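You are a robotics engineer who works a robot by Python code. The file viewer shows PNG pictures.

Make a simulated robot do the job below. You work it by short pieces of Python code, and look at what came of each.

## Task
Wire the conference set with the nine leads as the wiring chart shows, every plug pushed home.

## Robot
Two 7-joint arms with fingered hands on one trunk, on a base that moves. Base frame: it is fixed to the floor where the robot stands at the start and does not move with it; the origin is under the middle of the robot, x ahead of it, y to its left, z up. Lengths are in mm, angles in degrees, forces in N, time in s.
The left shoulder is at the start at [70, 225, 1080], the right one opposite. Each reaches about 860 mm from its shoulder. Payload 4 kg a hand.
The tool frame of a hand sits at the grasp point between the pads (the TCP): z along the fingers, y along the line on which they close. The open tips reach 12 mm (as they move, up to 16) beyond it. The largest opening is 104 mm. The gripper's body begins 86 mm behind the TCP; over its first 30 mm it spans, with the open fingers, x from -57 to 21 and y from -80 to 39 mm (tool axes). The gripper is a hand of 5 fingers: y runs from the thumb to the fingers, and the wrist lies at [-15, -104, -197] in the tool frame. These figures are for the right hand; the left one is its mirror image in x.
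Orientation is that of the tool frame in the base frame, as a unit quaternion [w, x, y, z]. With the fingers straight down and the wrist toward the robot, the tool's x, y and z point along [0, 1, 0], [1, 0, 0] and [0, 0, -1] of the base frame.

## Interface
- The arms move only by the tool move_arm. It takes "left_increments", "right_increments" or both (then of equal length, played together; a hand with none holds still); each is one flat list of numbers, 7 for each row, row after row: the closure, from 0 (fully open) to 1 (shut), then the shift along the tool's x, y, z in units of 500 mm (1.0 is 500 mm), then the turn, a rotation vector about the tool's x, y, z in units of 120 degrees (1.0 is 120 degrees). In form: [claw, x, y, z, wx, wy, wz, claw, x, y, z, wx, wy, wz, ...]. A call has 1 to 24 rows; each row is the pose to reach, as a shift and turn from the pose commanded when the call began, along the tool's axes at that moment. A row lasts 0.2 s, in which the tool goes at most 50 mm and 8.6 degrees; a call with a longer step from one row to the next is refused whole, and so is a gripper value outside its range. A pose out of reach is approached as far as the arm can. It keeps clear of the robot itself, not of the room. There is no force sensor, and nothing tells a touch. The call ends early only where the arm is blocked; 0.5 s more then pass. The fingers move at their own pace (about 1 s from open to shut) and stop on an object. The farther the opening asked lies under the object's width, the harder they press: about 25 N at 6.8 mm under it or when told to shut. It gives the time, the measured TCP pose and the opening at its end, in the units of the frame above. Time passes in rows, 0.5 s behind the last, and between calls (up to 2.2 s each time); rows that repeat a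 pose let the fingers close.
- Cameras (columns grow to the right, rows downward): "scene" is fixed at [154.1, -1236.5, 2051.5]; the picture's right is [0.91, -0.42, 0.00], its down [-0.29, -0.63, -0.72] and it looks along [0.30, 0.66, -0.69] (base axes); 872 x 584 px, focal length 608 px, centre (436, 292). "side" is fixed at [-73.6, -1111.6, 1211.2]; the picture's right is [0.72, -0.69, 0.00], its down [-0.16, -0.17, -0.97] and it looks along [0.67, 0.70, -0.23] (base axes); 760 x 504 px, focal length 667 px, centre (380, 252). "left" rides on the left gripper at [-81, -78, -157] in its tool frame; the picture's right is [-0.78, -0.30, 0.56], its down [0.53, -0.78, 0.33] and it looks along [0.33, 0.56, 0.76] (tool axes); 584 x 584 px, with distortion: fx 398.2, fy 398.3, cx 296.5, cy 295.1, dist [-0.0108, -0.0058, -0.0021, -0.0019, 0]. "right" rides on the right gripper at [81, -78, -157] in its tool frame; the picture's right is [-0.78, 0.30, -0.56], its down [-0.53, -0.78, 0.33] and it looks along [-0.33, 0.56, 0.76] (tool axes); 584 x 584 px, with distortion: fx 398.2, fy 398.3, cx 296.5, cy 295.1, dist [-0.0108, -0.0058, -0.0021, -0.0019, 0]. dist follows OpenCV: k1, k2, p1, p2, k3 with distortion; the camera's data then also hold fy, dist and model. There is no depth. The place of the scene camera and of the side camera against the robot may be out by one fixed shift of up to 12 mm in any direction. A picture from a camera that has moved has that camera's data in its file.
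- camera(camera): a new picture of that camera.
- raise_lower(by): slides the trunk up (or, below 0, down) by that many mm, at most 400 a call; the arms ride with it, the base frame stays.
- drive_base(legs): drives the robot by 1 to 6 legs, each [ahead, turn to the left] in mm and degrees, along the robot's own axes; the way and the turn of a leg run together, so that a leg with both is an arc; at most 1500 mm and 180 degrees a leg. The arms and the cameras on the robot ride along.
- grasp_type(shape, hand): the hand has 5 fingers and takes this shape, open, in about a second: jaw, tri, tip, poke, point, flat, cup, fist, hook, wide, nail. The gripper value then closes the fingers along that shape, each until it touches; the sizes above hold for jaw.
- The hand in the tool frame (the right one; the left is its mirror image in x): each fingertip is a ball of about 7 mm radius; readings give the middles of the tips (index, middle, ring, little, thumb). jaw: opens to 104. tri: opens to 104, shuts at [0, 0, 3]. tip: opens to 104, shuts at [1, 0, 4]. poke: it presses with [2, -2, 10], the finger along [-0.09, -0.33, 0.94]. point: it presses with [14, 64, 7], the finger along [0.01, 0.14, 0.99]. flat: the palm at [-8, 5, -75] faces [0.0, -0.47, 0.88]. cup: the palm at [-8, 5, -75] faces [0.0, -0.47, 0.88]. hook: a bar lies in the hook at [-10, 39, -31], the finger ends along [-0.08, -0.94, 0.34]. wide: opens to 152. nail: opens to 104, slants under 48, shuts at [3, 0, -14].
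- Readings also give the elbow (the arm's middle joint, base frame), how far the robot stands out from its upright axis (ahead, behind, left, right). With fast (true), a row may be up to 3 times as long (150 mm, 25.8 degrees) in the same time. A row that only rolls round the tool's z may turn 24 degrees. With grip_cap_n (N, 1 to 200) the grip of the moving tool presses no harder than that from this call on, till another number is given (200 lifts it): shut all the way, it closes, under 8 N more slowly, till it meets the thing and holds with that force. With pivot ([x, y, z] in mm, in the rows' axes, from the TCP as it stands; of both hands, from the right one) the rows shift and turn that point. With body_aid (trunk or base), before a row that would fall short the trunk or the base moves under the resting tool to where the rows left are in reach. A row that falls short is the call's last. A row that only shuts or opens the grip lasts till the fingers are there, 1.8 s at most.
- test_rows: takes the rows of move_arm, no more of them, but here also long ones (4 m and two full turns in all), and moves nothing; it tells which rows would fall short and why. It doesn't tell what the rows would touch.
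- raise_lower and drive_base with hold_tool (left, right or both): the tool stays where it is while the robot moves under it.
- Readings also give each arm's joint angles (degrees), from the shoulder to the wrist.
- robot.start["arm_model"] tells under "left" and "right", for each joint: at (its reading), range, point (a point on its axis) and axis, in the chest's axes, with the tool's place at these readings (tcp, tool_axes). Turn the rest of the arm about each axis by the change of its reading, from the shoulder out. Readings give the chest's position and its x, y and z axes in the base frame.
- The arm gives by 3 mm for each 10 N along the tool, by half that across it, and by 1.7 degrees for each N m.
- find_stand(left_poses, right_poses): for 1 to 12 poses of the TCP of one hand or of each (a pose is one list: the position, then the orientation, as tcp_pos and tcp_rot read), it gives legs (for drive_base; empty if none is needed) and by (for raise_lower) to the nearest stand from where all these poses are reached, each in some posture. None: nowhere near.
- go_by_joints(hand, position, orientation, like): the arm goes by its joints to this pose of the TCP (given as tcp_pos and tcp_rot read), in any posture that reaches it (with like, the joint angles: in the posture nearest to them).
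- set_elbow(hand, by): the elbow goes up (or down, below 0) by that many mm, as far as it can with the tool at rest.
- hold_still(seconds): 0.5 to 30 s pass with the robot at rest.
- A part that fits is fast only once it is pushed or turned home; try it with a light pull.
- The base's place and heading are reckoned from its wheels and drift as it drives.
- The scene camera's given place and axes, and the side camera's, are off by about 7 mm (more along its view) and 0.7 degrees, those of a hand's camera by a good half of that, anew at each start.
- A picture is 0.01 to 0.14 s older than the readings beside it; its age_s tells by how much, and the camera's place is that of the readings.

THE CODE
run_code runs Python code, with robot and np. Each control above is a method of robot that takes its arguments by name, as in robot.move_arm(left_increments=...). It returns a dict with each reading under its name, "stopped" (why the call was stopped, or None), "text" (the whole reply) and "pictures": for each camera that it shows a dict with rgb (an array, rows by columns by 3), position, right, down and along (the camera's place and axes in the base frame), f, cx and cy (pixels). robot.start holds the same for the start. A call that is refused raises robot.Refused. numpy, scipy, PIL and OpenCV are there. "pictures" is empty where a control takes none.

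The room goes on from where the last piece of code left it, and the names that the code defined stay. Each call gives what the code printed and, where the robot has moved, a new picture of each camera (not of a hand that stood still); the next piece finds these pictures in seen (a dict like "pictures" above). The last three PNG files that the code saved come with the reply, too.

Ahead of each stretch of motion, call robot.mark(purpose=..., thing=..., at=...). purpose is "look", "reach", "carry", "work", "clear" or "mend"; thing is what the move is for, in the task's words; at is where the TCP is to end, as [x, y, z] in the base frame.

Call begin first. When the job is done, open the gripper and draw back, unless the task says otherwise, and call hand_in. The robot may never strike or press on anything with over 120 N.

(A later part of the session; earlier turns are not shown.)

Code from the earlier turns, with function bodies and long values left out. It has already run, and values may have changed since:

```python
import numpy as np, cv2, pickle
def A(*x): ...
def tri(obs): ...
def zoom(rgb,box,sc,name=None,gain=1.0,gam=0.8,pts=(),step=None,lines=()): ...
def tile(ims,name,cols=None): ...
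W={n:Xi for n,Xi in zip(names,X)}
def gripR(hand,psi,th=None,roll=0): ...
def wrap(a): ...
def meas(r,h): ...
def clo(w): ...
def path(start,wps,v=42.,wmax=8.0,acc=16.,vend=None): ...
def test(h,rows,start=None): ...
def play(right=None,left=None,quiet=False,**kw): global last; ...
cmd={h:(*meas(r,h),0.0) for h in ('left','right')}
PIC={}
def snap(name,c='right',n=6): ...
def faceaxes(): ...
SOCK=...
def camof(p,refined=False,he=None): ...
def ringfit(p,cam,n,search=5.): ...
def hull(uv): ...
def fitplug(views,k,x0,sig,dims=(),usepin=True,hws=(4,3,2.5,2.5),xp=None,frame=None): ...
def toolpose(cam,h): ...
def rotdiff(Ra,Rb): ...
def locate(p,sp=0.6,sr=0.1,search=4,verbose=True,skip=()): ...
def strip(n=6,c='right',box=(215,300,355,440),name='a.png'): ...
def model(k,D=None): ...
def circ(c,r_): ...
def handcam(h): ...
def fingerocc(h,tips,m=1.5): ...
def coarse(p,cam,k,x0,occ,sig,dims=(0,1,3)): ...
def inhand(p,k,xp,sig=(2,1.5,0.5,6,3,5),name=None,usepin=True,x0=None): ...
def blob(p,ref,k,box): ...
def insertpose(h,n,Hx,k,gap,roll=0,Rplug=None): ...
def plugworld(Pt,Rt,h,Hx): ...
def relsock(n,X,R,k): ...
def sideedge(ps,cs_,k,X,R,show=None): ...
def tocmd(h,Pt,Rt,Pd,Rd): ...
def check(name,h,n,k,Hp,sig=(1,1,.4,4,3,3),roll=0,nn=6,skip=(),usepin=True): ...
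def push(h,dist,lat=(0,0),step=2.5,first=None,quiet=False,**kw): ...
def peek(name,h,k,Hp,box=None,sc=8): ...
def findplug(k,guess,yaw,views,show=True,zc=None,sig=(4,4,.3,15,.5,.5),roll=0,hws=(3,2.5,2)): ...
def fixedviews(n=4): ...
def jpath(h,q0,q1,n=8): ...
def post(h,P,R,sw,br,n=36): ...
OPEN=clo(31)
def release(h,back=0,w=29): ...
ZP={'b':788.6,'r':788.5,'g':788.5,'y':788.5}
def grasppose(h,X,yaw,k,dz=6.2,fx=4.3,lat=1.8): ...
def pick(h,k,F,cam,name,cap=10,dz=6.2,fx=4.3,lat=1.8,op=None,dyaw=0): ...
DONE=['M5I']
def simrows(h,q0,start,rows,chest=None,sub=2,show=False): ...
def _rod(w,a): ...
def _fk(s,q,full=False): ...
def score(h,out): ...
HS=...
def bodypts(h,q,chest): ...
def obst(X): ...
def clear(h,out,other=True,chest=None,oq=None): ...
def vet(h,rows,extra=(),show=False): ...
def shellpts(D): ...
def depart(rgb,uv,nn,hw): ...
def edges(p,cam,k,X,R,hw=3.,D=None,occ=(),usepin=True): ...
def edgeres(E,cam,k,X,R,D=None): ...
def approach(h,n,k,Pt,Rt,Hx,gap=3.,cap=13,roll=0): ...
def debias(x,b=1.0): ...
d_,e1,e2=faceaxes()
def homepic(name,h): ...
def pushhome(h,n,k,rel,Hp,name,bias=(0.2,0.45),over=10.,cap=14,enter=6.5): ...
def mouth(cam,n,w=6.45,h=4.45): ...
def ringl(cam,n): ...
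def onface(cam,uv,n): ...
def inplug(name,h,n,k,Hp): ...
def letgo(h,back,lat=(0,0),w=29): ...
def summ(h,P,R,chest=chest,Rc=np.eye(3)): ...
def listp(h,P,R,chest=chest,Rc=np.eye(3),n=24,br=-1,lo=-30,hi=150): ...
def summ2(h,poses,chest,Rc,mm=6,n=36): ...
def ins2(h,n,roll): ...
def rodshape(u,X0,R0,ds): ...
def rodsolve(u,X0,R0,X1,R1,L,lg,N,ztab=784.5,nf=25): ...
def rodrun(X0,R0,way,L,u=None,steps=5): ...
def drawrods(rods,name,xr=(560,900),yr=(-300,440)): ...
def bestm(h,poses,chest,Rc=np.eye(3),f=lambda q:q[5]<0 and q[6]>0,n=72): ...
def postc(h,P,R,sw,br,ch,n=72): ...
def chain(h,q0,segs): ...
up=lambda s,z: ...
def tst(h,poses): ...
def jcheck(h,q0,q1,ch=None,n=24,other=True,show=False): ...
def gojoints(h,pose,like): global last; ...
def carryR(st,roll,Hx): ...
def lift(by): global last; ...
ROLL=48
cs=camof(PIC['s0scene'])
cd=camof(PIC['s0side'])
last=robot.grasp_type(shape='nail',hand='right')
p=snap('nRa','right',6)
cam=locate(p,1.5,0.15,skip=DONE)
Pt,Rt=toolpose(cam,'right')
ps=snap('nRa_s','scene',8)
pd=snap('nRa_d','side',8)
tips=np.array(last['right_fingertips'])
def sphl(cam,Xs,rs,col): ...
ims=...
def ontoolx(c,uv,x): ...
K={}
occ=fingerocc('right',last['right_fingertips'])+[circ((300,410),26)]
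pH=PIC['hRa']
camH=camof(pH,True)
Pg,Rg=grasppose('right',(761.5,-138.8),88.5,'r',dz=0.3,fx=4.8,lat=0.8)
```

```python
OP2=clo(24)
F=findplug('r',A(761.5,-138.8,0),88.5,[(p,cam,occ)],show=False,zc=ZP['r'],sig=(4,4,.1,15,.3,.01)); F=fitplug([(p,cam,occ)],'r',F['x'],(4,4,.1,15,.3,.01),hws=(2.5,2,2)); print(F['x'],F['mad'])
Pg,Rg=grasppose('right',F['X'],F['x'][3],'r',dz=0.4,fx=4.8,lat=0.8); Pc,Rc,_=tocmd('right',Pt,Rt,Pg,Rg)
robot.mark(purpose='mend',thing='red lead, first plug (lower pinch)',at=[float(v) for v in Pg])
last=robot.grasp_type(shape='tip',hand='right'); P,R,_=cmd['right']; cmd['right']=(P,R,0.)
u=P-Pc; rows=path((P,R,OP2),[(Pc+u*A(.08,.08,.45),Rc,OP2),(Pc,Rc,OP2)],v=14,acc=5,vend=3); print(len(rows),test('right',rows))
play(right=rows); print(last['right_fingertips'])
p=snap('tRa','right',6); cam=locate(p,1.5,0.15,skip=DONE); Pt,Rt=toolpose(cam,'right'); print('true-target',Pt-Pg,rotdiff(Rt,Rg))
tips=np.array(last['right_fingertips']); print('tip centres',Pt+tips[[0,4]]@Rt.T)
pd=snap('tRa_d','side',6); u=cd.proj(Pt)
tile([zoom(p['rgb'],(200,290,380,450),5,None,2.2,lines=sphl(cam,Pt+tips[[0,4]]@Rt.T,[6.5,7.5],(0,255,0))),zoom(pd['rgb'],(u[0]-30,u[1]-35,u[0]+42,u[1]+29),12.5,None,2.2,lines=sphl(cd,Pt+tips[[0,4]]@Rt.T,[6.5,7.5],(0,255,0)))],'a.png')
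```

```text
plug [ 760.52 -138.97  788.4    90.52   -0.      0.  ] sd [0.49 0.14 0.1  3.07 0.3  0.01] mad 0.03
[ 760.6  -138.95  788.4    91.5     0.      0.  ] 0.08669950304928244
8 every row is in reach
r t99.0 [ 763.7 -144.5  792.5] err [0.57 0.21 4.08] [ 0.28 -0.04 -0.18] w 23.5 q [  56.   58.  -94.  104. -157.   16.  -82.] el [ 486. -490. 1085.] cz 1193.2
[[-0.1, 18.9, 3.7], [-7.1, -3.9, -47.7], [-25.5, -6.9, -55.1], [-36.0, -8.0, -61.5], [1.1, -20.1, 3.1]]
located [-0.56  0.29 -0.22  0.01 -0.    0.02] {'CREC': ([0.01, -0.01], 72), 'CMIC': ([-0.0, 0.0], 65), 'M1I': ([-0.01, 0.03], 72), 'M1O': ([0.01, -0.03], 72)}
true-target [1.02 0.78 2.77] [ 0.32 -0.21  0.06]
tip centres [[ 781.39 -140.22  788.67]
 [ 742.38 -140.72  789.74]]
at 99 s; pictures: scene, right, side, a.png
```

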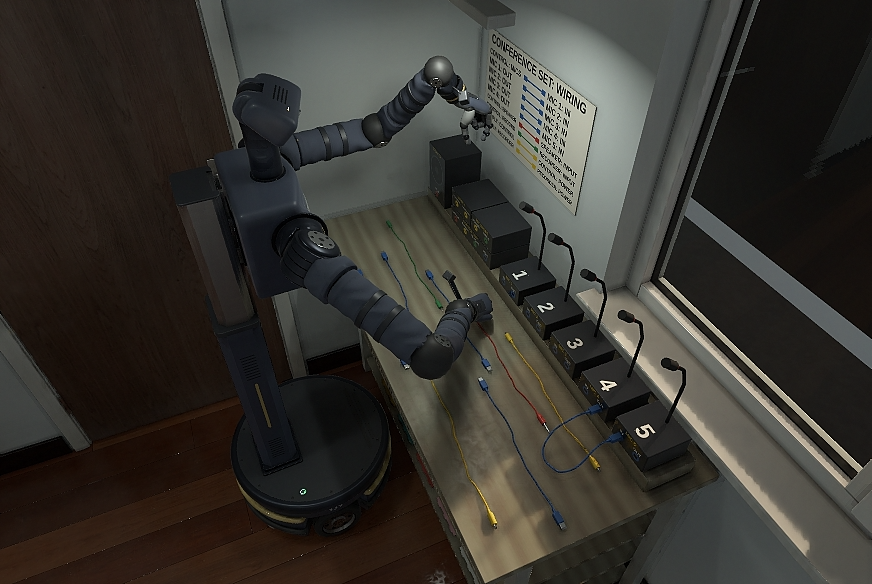

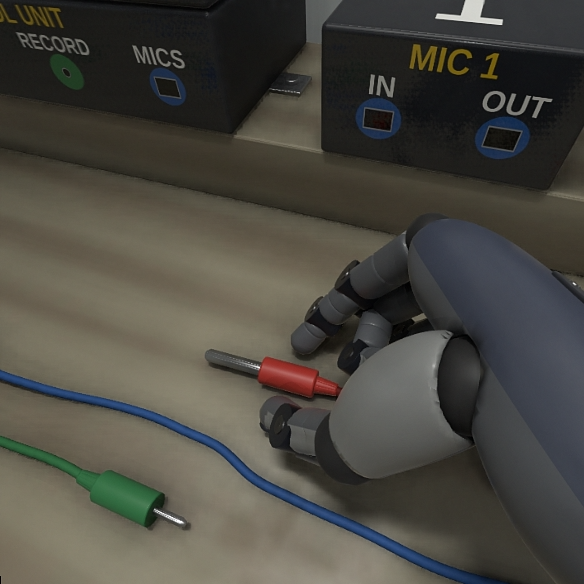

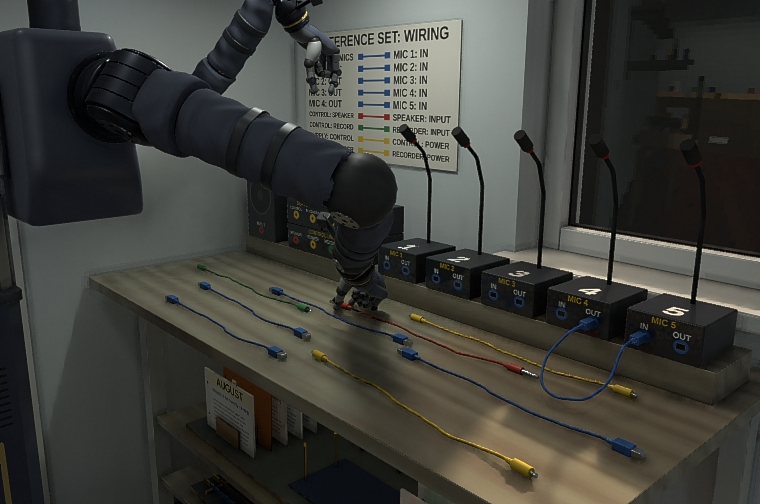

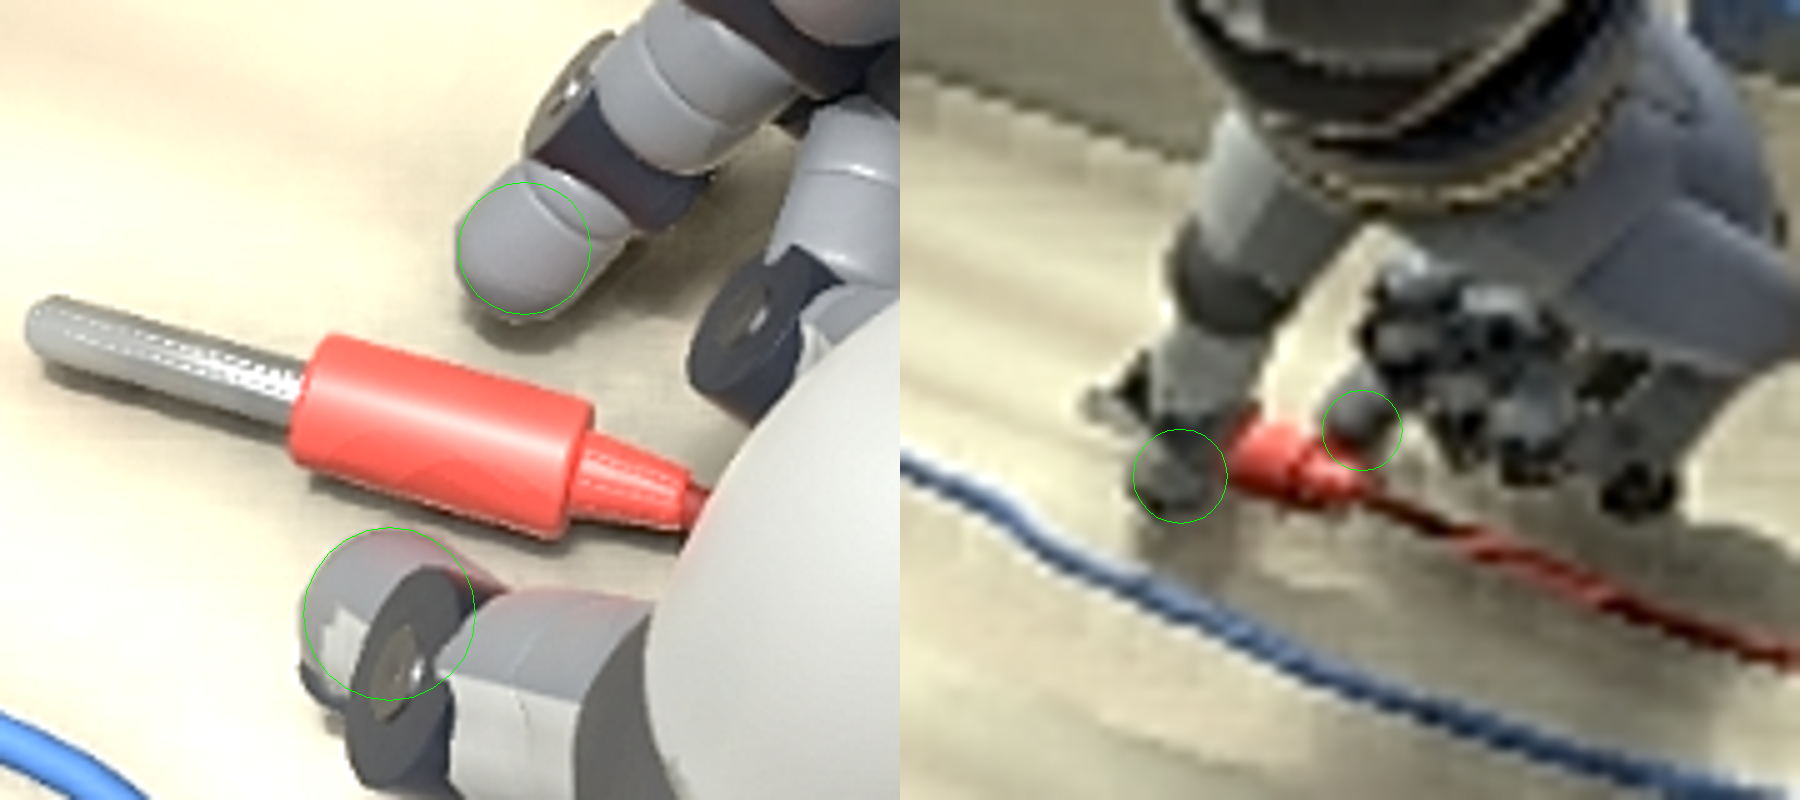

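```python
def ihf(name,h,k,xp,sig=(2,1.5,1.5,6,4,.01),n=4,usepin=True):
    p=snap(name,h,n); print('t',last['clock'],'w',last[h+'_gripper_width'],last[h+'_fingertips'][0],last[h+'_fingertips'][4]); return inhand(p,k,xp,sig=sig,usepin=usepin)
P,R,_=cmd['right']
play(right=[(P,R,1.0)],grip_cap_n=10)
H0=ihf('gRa2','right','r',[4,0.7,-3.2,-2,0,0],sig=(2,1.5,.3,6,.5,.01))
robot.mark(purpose='carry',thing='red lead to CONTROL SPEAKER',at=[float(v) for v in P+A(0,3,22)])
play(right=[(P+A(0,0,6),R,1.),(P+A(0,1,14),R,1.),(P+A(0,3,22),R,1.)],grip_cap_n=7)
H1=ihf('gRa3','right','r',H0['x'])
pd=snap('gRa3_d','side',6); u=cd.proj(meas(last,'right')[0])
tile([H0['im'],H1['im'],zoom(pd['rgb'],(u[0]-30,u[1]-30,u[0]+30,u[1]+30),12,None,2.2)],'a.png')
```

```text
r t99.7 [ 763.8 -144.3  792.5] err [0.67 0.41 4.08] [ 0.36 -0.12 -0.21] w 8.9 q [  55.   58.  -94.  104. -157.   16.  -82.] el [ 491. -492. 1081.] cz 1193.1
t 99.7 w 8.9 [0.5, 9.4, 5.3] [1.3, -14.7, 3.1]
in hand [ 3.85  2.74 -3.27  0.15 -0.21 -0.  ] sd [0.11 0.16 0.29 0.28 0.41 0.01] mad 0.07 170 tip [46.05  2.86 -3.43]
r t100.8 [ 762.4 -141.2  810. ] err [-0.73  0.51 -0.42] [ 0.28 -0.04 -0.18] w 6.2 q [  56.   59.  -91.  107. -151.   20.  -87.] el [ 484. -499. 1087.] cz 1191.3
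t 100.8 w 6.2 [2.2, 9.2, 5.4] [1.3, -14.7, 3.1]
in hand [ 3.82  3.38 -3.54  3.71  0.84 -0.  ] sd [0.36 0.51 1.16 0.48 0.97 0.01] mad 0.09 171 tip [45.93  6.11 -2.92]
at 101 s; pictures: scene, right, side
```

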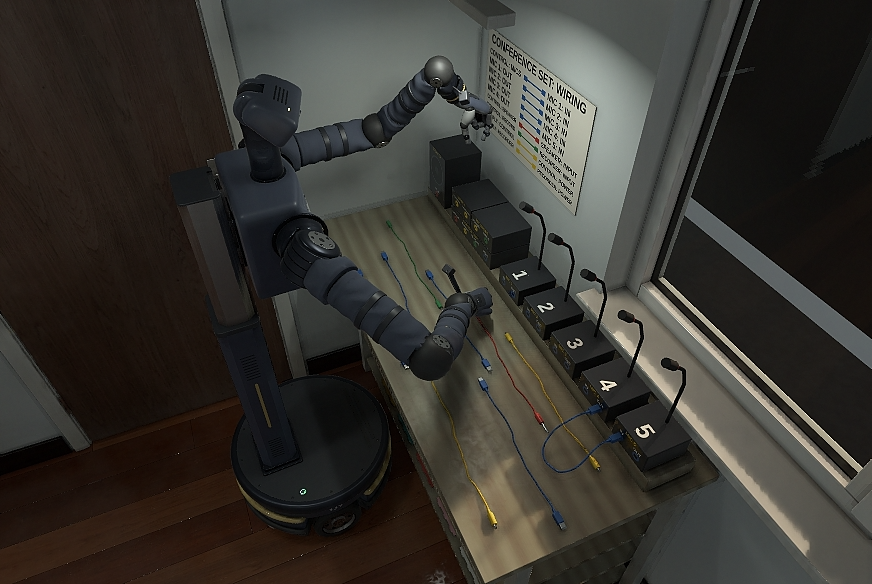

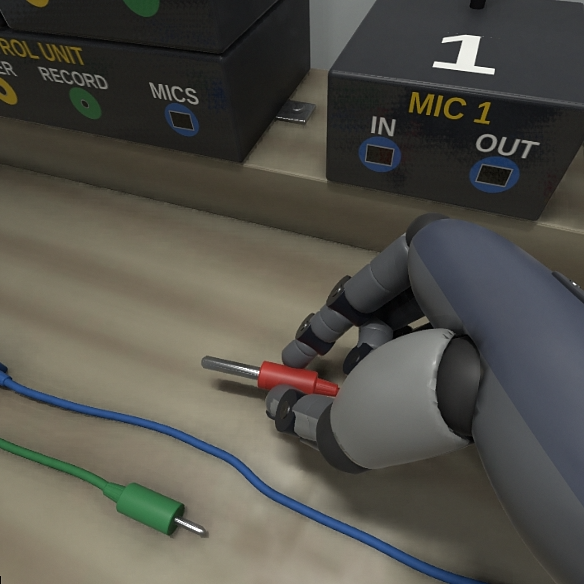

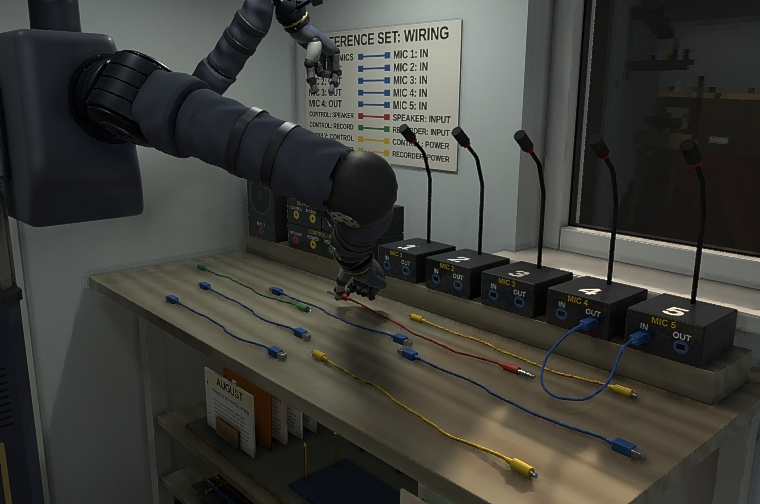

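```python
r=robot.camera(camera='right'); print(r['text'][:300]); 
H2=ihf('gRa4','right','r',H1['x'],n=6)
bx=(190,320,350,440)
tile([zoom(PIC[k]['rgb'],bx,5,None,2.2,step=10) for k in ('gRa','gRa2','gRa3','gRa4')],'b.png',2)
print(np.abs(PIC['gRa4']['rgb']-PIC['gRa3']['rgb'])[340:420,195:340].mean())
```

```text
taken
t 100.8 w 6.2 [2.2, 9.2, 5.4] [1.3, -14.7, 3.1]
in hand [ 3.84  3.35 -3.62  3.76  0.94 -0.  ] sd [0.36 0.51 1.16 0.48 0.96 0.01] mad 0.09 171 tip [45.95  6.11 -2.92]
4.6803975
at 101 s; pictures: b.png
```

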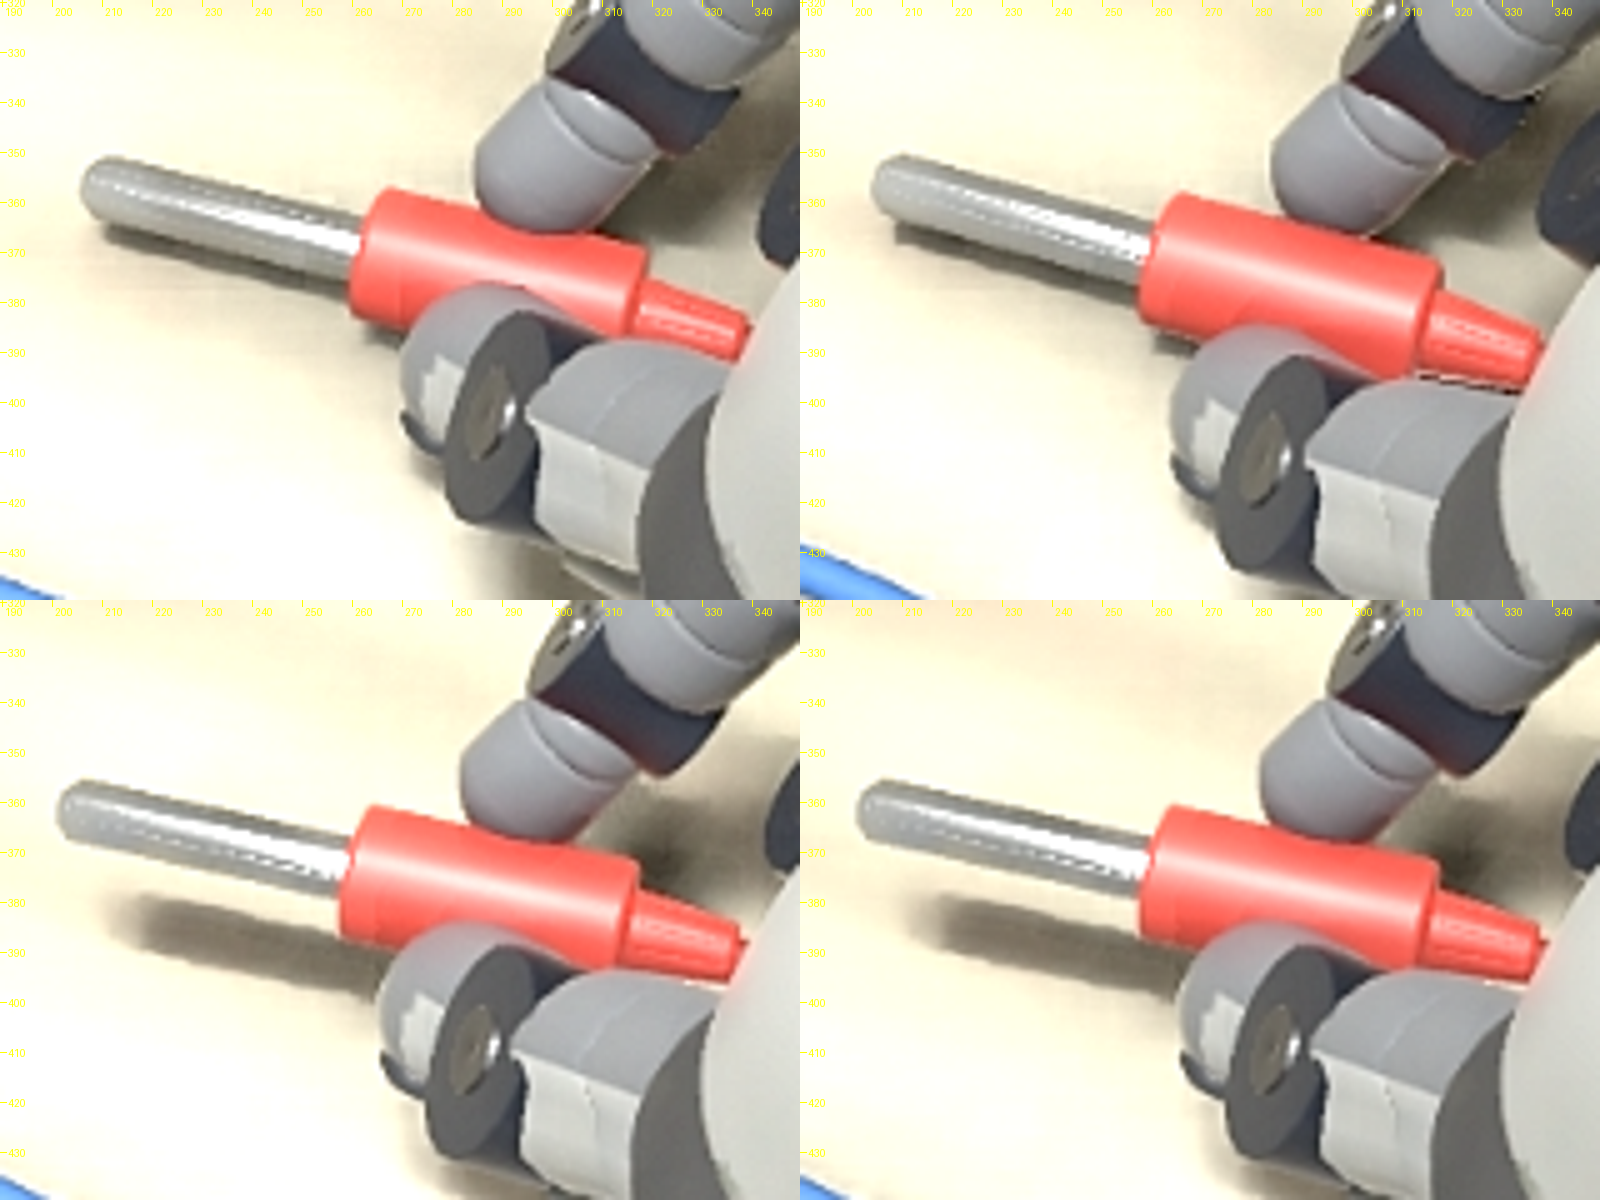

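```python
last=robot.hold_still(seconds=1.0)
H2=ihf('gRa5','right','r',H1['x'],n=6)
tile([zoom(PIC[k]['rgb'],bx,5,None,2.2,step=10) for k in ('gRa4','gRa5')],'b.png',2)
def shift(a,b,box):
    x0,y0,x1,y1=box; g=lambda q:(q['rgb'].mean(2)/q['rgb'][250:300,150:250].mean()).astype(np.float32)
    Wm=np.eye(2,3,dtype=np.float32); Wm[0,2]=x0; Wm[1,2]=y0
    _,Wm=cv2.findTransformECC(g(a)[y0:y1,x0:x1],g(b),Wm,cv2.MOTION_TRANSLATION,(3,100,1e-5),None,1); return A(Wm[0,2]-x0,Wm[1,2]-y0)
for nm,b_ in (('index',(278,330,325,362)),('thumb',(260,394,300,435)),('pin',(197,352,230,373))): print(nm,shift(PIC['gRa4'],PIC['gRa5'],b_))
```

```text
t 101.9 w 6.2 [2.2, 9.2, 5.4] [1.3, -14.7, 3.1]
in hand [ 3.84  3.35 -3.62  3.75  0.93 -0.  ] sd [0.36 0.51 1.16 0.48 0.96 0.01] mad 0.09 171 tip [45.95  6.11 -2.93]
index [-0.  0.]
thumb [-0.03  0.02]
pin [-0.02  0.01]
at 102 s; pictures: scene, side, b.png
```

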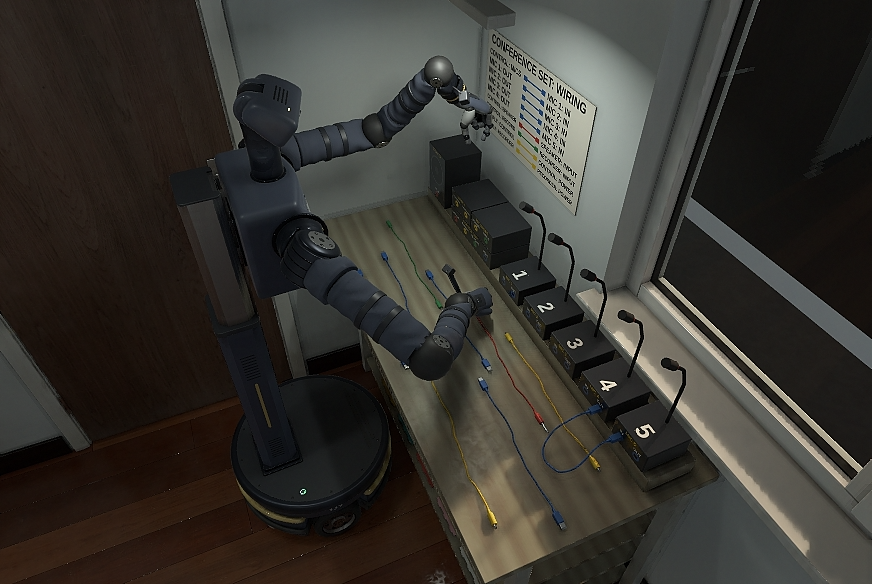

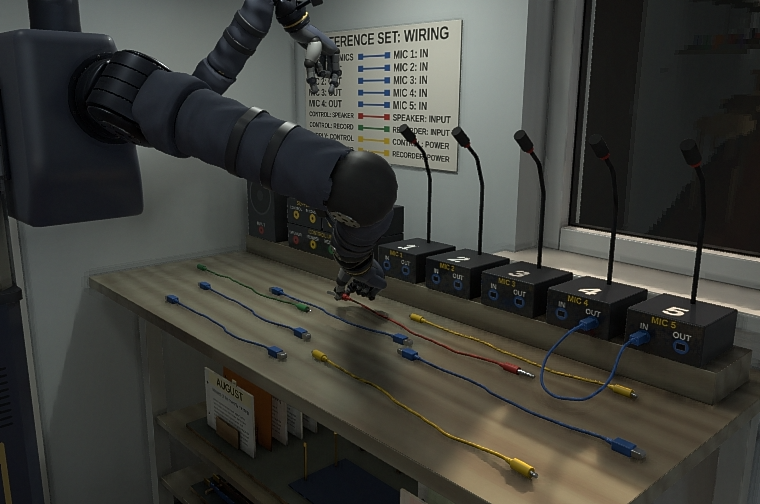

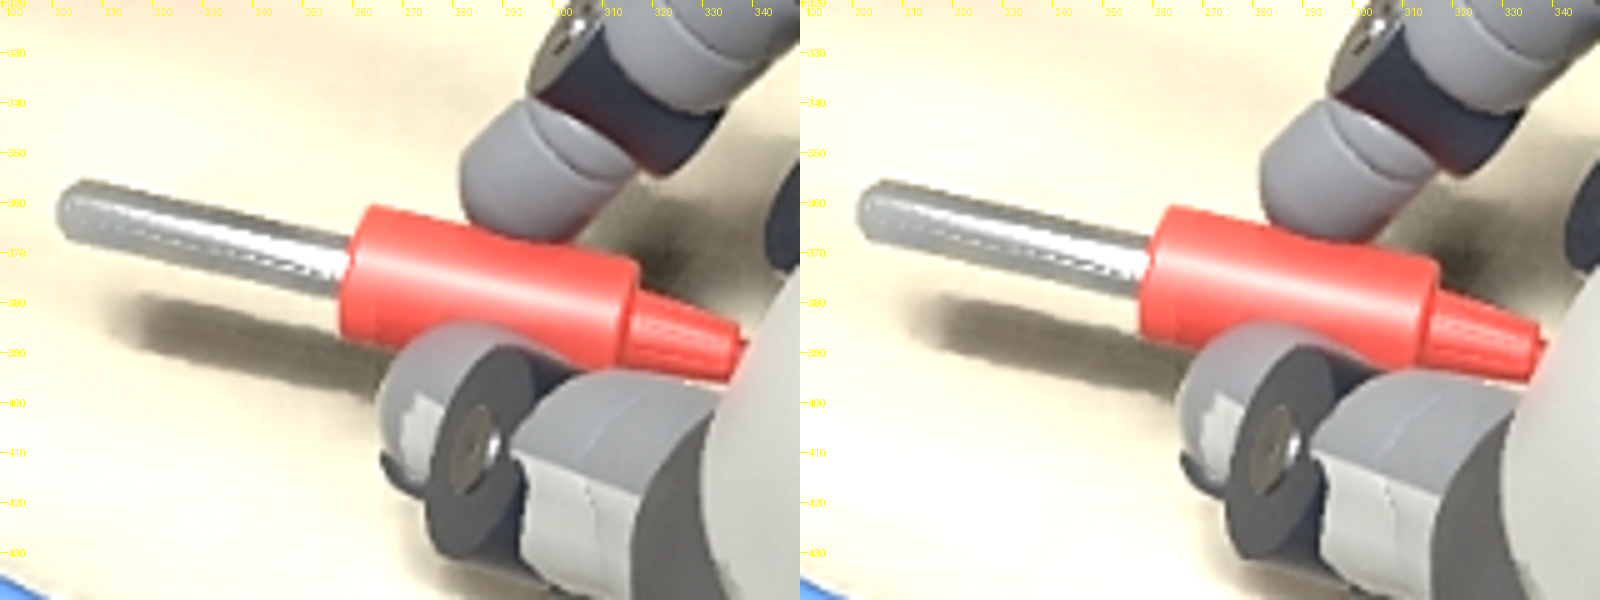

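```python
HR=A(3.84,3.3,-3.7,3.6,1.0,0)
Pi,Ri=insertpose('right','CSPK',HR,'r',18,ROLL)
r3=path(cmd['right'],[(A(764,-70,838),gripR('right',89,None,2),1),(A(767,60,858),gripR('right',78,None,ROLL*.3),1),(A(780,180,862),gripR('right',40,None,ROLL*.75),1),(Pi,Ri,1)],v=34,acc=9,vend=6)
tt=test('right',r3[::-1][::2][::-1]+[(Pi+d_*30,Ri,1),(Pi+d_*58,Ri,1)]); print(len(r3),tt)
robot.mark(purpose='carry',thing='red lead to CONTROL SPEAKER',at=[float(v) for v in Pi])
if 'every' in tt:
    play(right=r3,grip_cap_n=8.5); H=ihf('iRa1','right','r',HR,sig=(1.5,1.5,1,8,8,.01),n=6); H['im'].save('a.png')
```

```text
22 every row is in reach
r t106.8 [814.4 175.3 856.8] err [-1.04  1.32  1.36] [-0.28 -0.22 -0.02] w 8.6 q [  67.   -8.  -90.   73. -139.   81.   24.] el [ 628. -160. 1065.] cz 1191.5
t 106.8 w 8.6 [0.8, 9.2, 3.6] [0.5, -13.6, 1.5]
in hand [ 3.05  3.25 -3.92  6.02 -0.45 -0.  ] sd [0.27 0.4  0.89 0.48 0.9  0.01] mad 0.10 154 tip [45.01  7.68 -4.25]
at 107 s; pictures: scene, right, side, a.png
```

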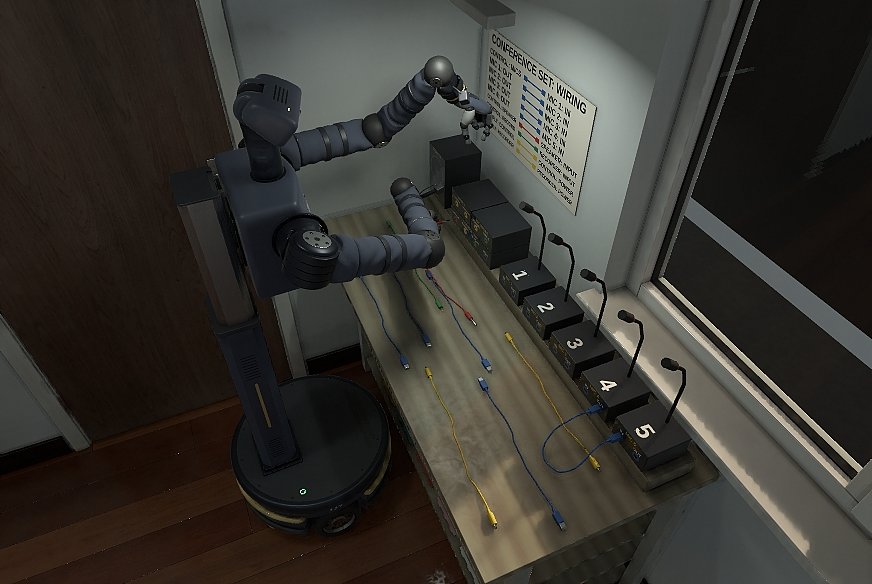

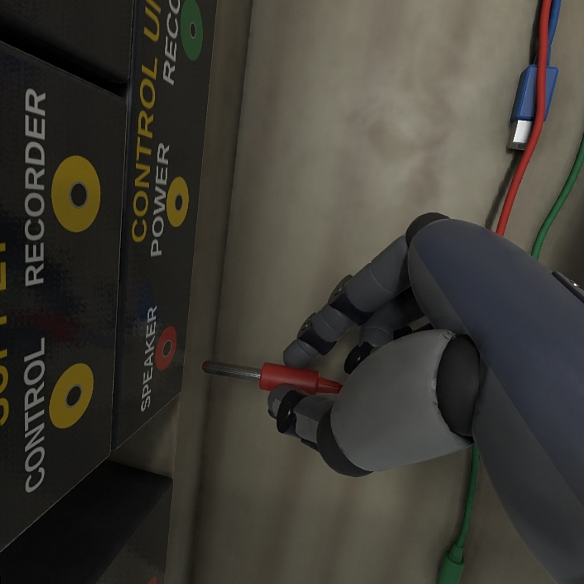

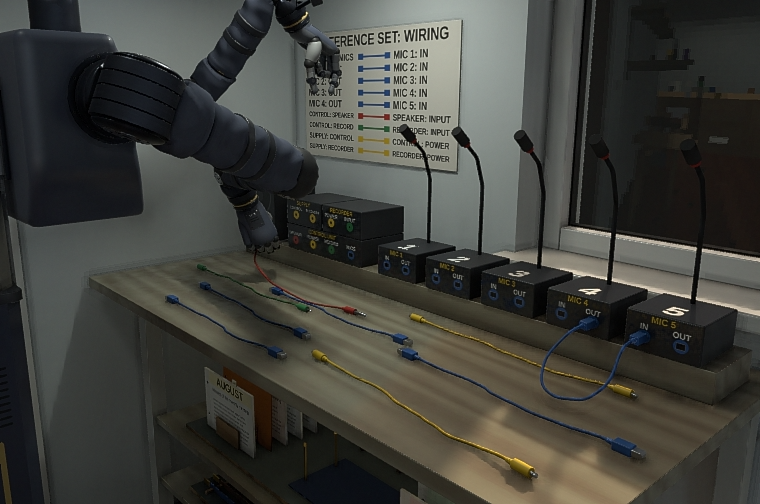

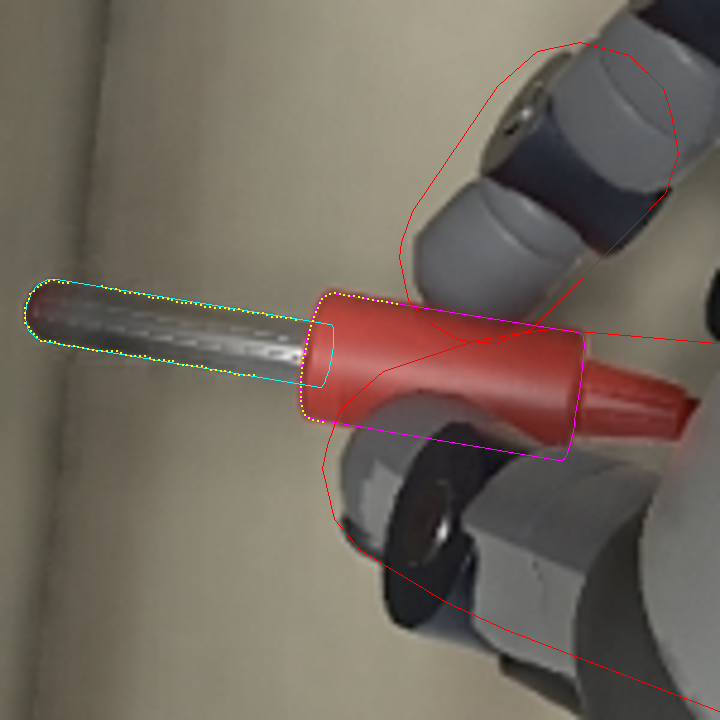

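```python
p=PIC['iRa1']; cam=locate(p,1.5,0.15,skip=DONE); Pt,Rt=toolpose(cam,'right'); X,R=plugworld(Pt,Rt,'right',H['x']); print('mono rel',relsock('CSPK',X,R,'r'))
pl=snap('iRa1L','left',16); cl=camof(pl)
for n in ('SPK','CSPK','SUPC','CP','SUPR','CREC','RECP','CMIC','RECI'):
    f=ringfit(pl,cl,n,4)
    if f: print(n,f['uv'],f['uv']-cl.proj(W[n]),f['n'],'%.2f %.2f'%(f['rms'],f['graz']))
u=cl.proj(W['CSPK'])
Ls=[(ringl(cl,n),(0,255,0)) for n in ('SPK','CSPK','SUPC','CP','SUPR','CREC','RECP')]+[(np.r_[(h_:=hull(cl.proj(X+M@R.T))),h_[:1]],(255,0,255)) for M in model('r')]
box=(u[0]-30,u[1]-50,u[0]+100,u[1]+70)
tile([zoom(pl['rgb'],box,7.5,None,2.8,step=10),zoom(pl['rgb'],box,7.5,None,2.8,lines=Ls)],'a.png')
```

```text
located [ 0.09  0.03 -0.64 -0.11  0.01  0.01] {'CSPK': ([0.0, 0.05], 72), 'SUPC': ([-0.01, -0.01], 72), 'CP': ([-0.02, -0.0], 72), 'SUPR': ([0.01, -0.03], 72), 'CREC': ([0.02, 0.05], 58)}
mono rel (array([-20.15,   4.47,   0.74]), array([ 2.95,  0.91, 47.8 ]))
SPK [278.68 497.37] [-0.07 -1.16] 43 0.13 0.13
CSPK [369.8  458.11] [-1.24 -1.1 ] 51 0.11 0.15
SUPC [349.87 456.38] [-1.92 -0.88] 64 0.14 0.17
CP [417.55 437.62] [-1.92 -0.79] 71 0.14 0.15
SUPR [399.57 434.35] [-1.81 -1.12] 70 0.13 0.17
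CREC [471.18 414.25] [-1.78 -0.98] 53 0.13 0.16
RECP [457.95 408.43] [-2.35 -0.95] 69 0.12 0.18
CMIC [529.75 388.3 ] [-2.39 -1.19] 72 0.14 0.16
RECI [519.66 380.76] [-2.35 -1.05] 69 0.11 0.18
at 107 s; pictures: a.png
```

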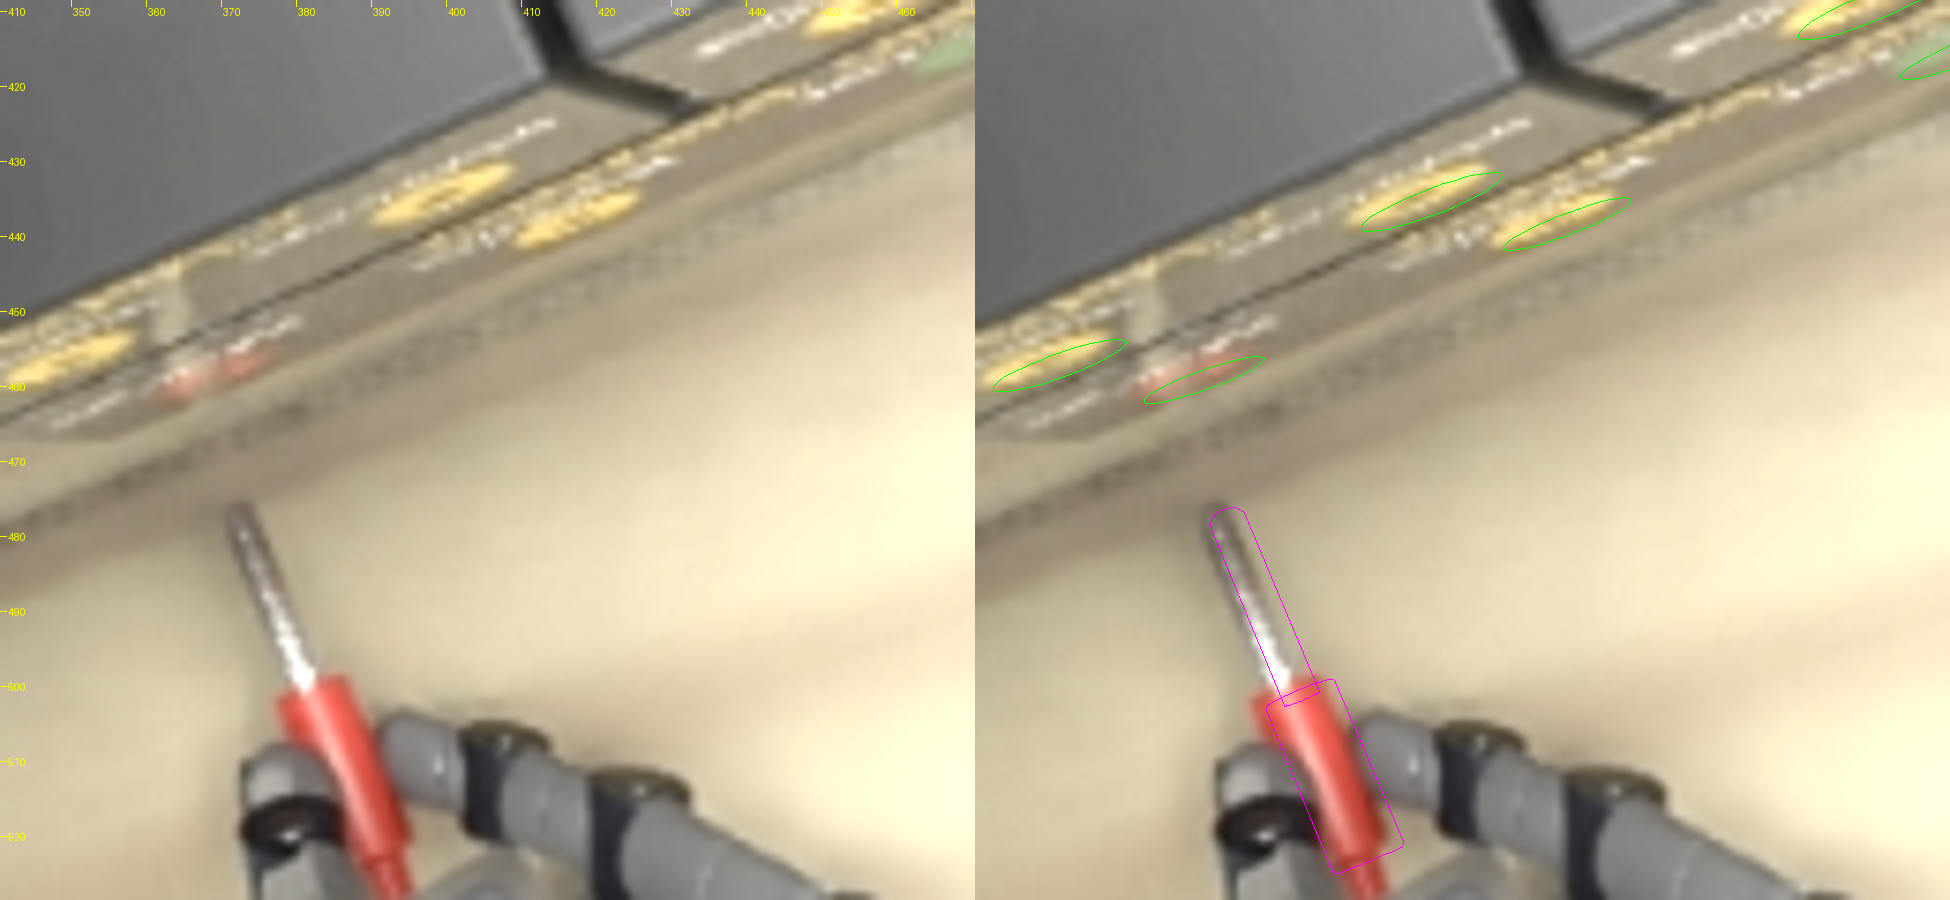

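```python
def pluglines(c,k,X,R,col=(255,0,255)): return [(np.r_[(h_:=hull(c.proj(X+M@R.T))),h_[:1]],col) for M in model(k)]
def fixedlook(n,k,X,R,nn=24,half=24,sc=18,name='a.png'):
    ims=[]; out=[]
    for nm,c in (('side',cd),('scene',cs)):
        q=snap('tmp'+nm,nm,nn); u=c.proj(W[n]-d_*22); box=(u[0]-half,u[1]-half*.7,u[0]+half,u[1]+half*.7); out.append(q)
        ims+=[zoom(q['rgb'],box,sc,None,2.8,step=5),zoom(q['rgb'],box,sc,None,2.8,lines=pluglines(c,k,X,R)+[(ringl(c,m),(0,255,0)) for m in SOCK])]
    tile(ims,name,2); return out
fixedlook('CSPK','r',X,R);
```

```text
at 107 s; pictures: a.png
```

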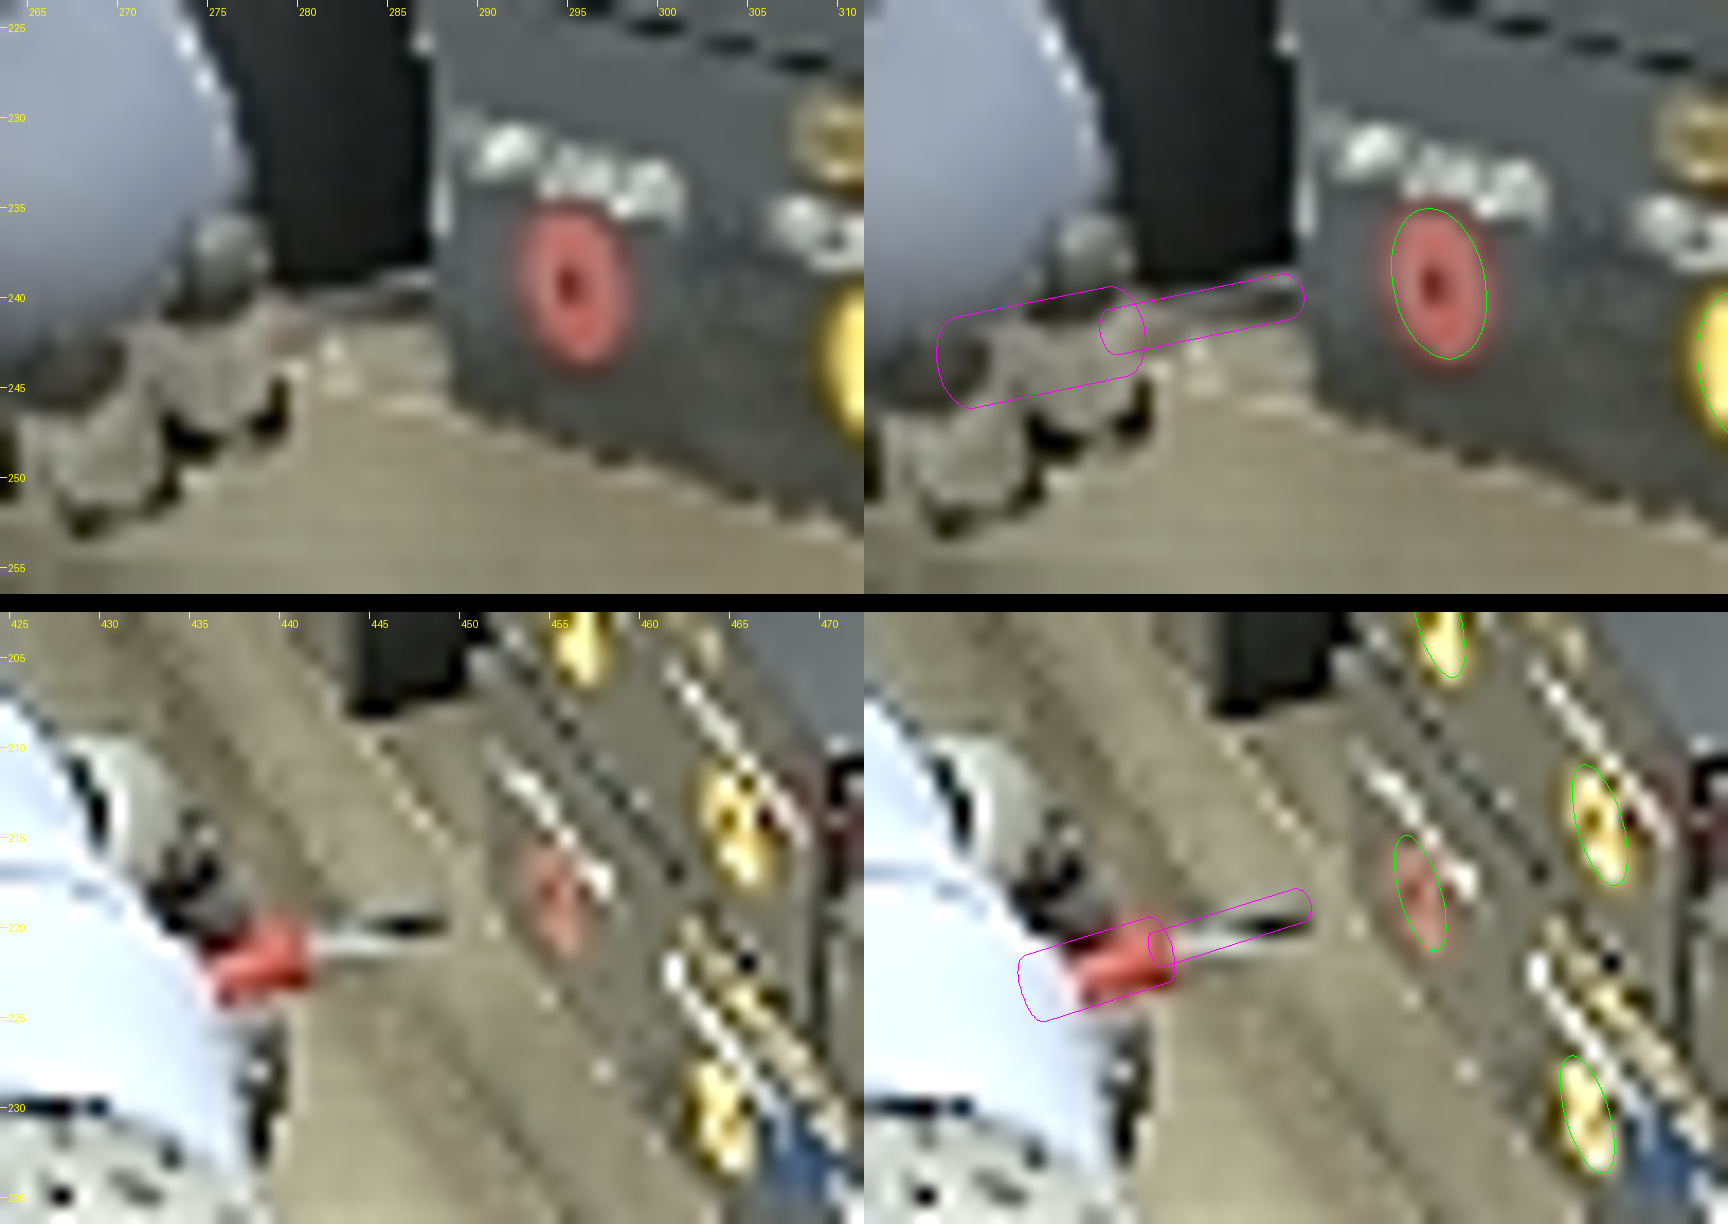

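```python
def holeline(cam,n,r_):
    d,e1,e2=faceaxes(); a=np.radians(np.arange(0,361,15))[:,None]; return cam.proj(W[n]-d*0.3+r_*(np.cos(a)*e1+np.sin(a)*e2))
def chk(name,h,n,k,Hp,sig=(1,1,.7,4,3,.01),nn=6,skip=(),usepin=True,gain=2.6):
    p=snap(name,h,nn); cam=locate(p,1.5,0.15,search=4,skip=list(DONE)+list(skip)); Pt,Rt=toolpose(cam,h)
    Hn=inhand(p,k,Hp,sig=sig,usepin=usepin); X,R=plugworld(Pt,Rt,h,Hn['x']); rel=relsock(n,X,R,k); print('w',last[h+'_gripper_width'],'true-cmd',Pt-cmd[h][0],'tip rel',n,rel)
    c=(cam.proj(W[n])+cam.proj(X))/2; hw=max(55,abs(cam.proj(W[n])[0]-c[0])+32)
    im=zoom(p['rgb'],(c[0]-hw,c[1]-45,c[0]+hw,c[1]+45),min(8,560/hw),None,gain,step=10,pts=[tuple(cam.proj(W[n]))])
    tile([Hn['im'],im],'a.png'); Hn.update(Pt=Pt,Rt=Rt,rel=rel,Xw=X,Rw=R,cam=cam); return Hn
robot.mark(purpose='work',thing='red lead into CONTROL SPEAKER',at=[float(v) for v in insertpose('right','CSPK',H['x'],'r',-29.4,ROLL)[0]])
approach('right','CSPK','r',Pt,Rt,H['x'],gap=3,cap=8.5,roll=ROLL)
H=chk('iRa2','right','CSPK','r',H['x']); fixedlook('CSPK','r',H['Xw'],H['Rw'],name='b.png');
```

```text
r t107.7 [831.4 172.6 855.9] err [-0.82  1.22  0.49] [ 0.08  0.16 -0.03] w 8.4 q [  67.   -9.  -89.   68. -137.   80.   24.] el [ 625. -152. 1069.] cz 1191.5
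located [ 0.45  0.03 -0.05 -0.08  0.06 -0.1 ] {'CSPK': ([-0.02, 0.06], 64), 'SUPC': ([0.06, 0.01], 72), 'CP': ([-0.03, -0.06], 72), 'SUPR': ([-0.02, -0.04], 72), 'CREC': ([-0.0, 0.04], 72)}
in hand [ 3.49  3.21 -3.85  3.64 -0.76 -0.  ] sd [0.2  0.29 0.64 0.4  0.75 0.01] mad 0.07 133 tip [45.61  5.89 -4.41]
w 8.4 true-cmd [-0.93  2.03  0.34] tip rel CSPK (array([-2.31, -1.42, -1.59]), array([-1.58, -2.3 , 48.24]))
at 108 s; pictures: scene, right, side, b.png
```

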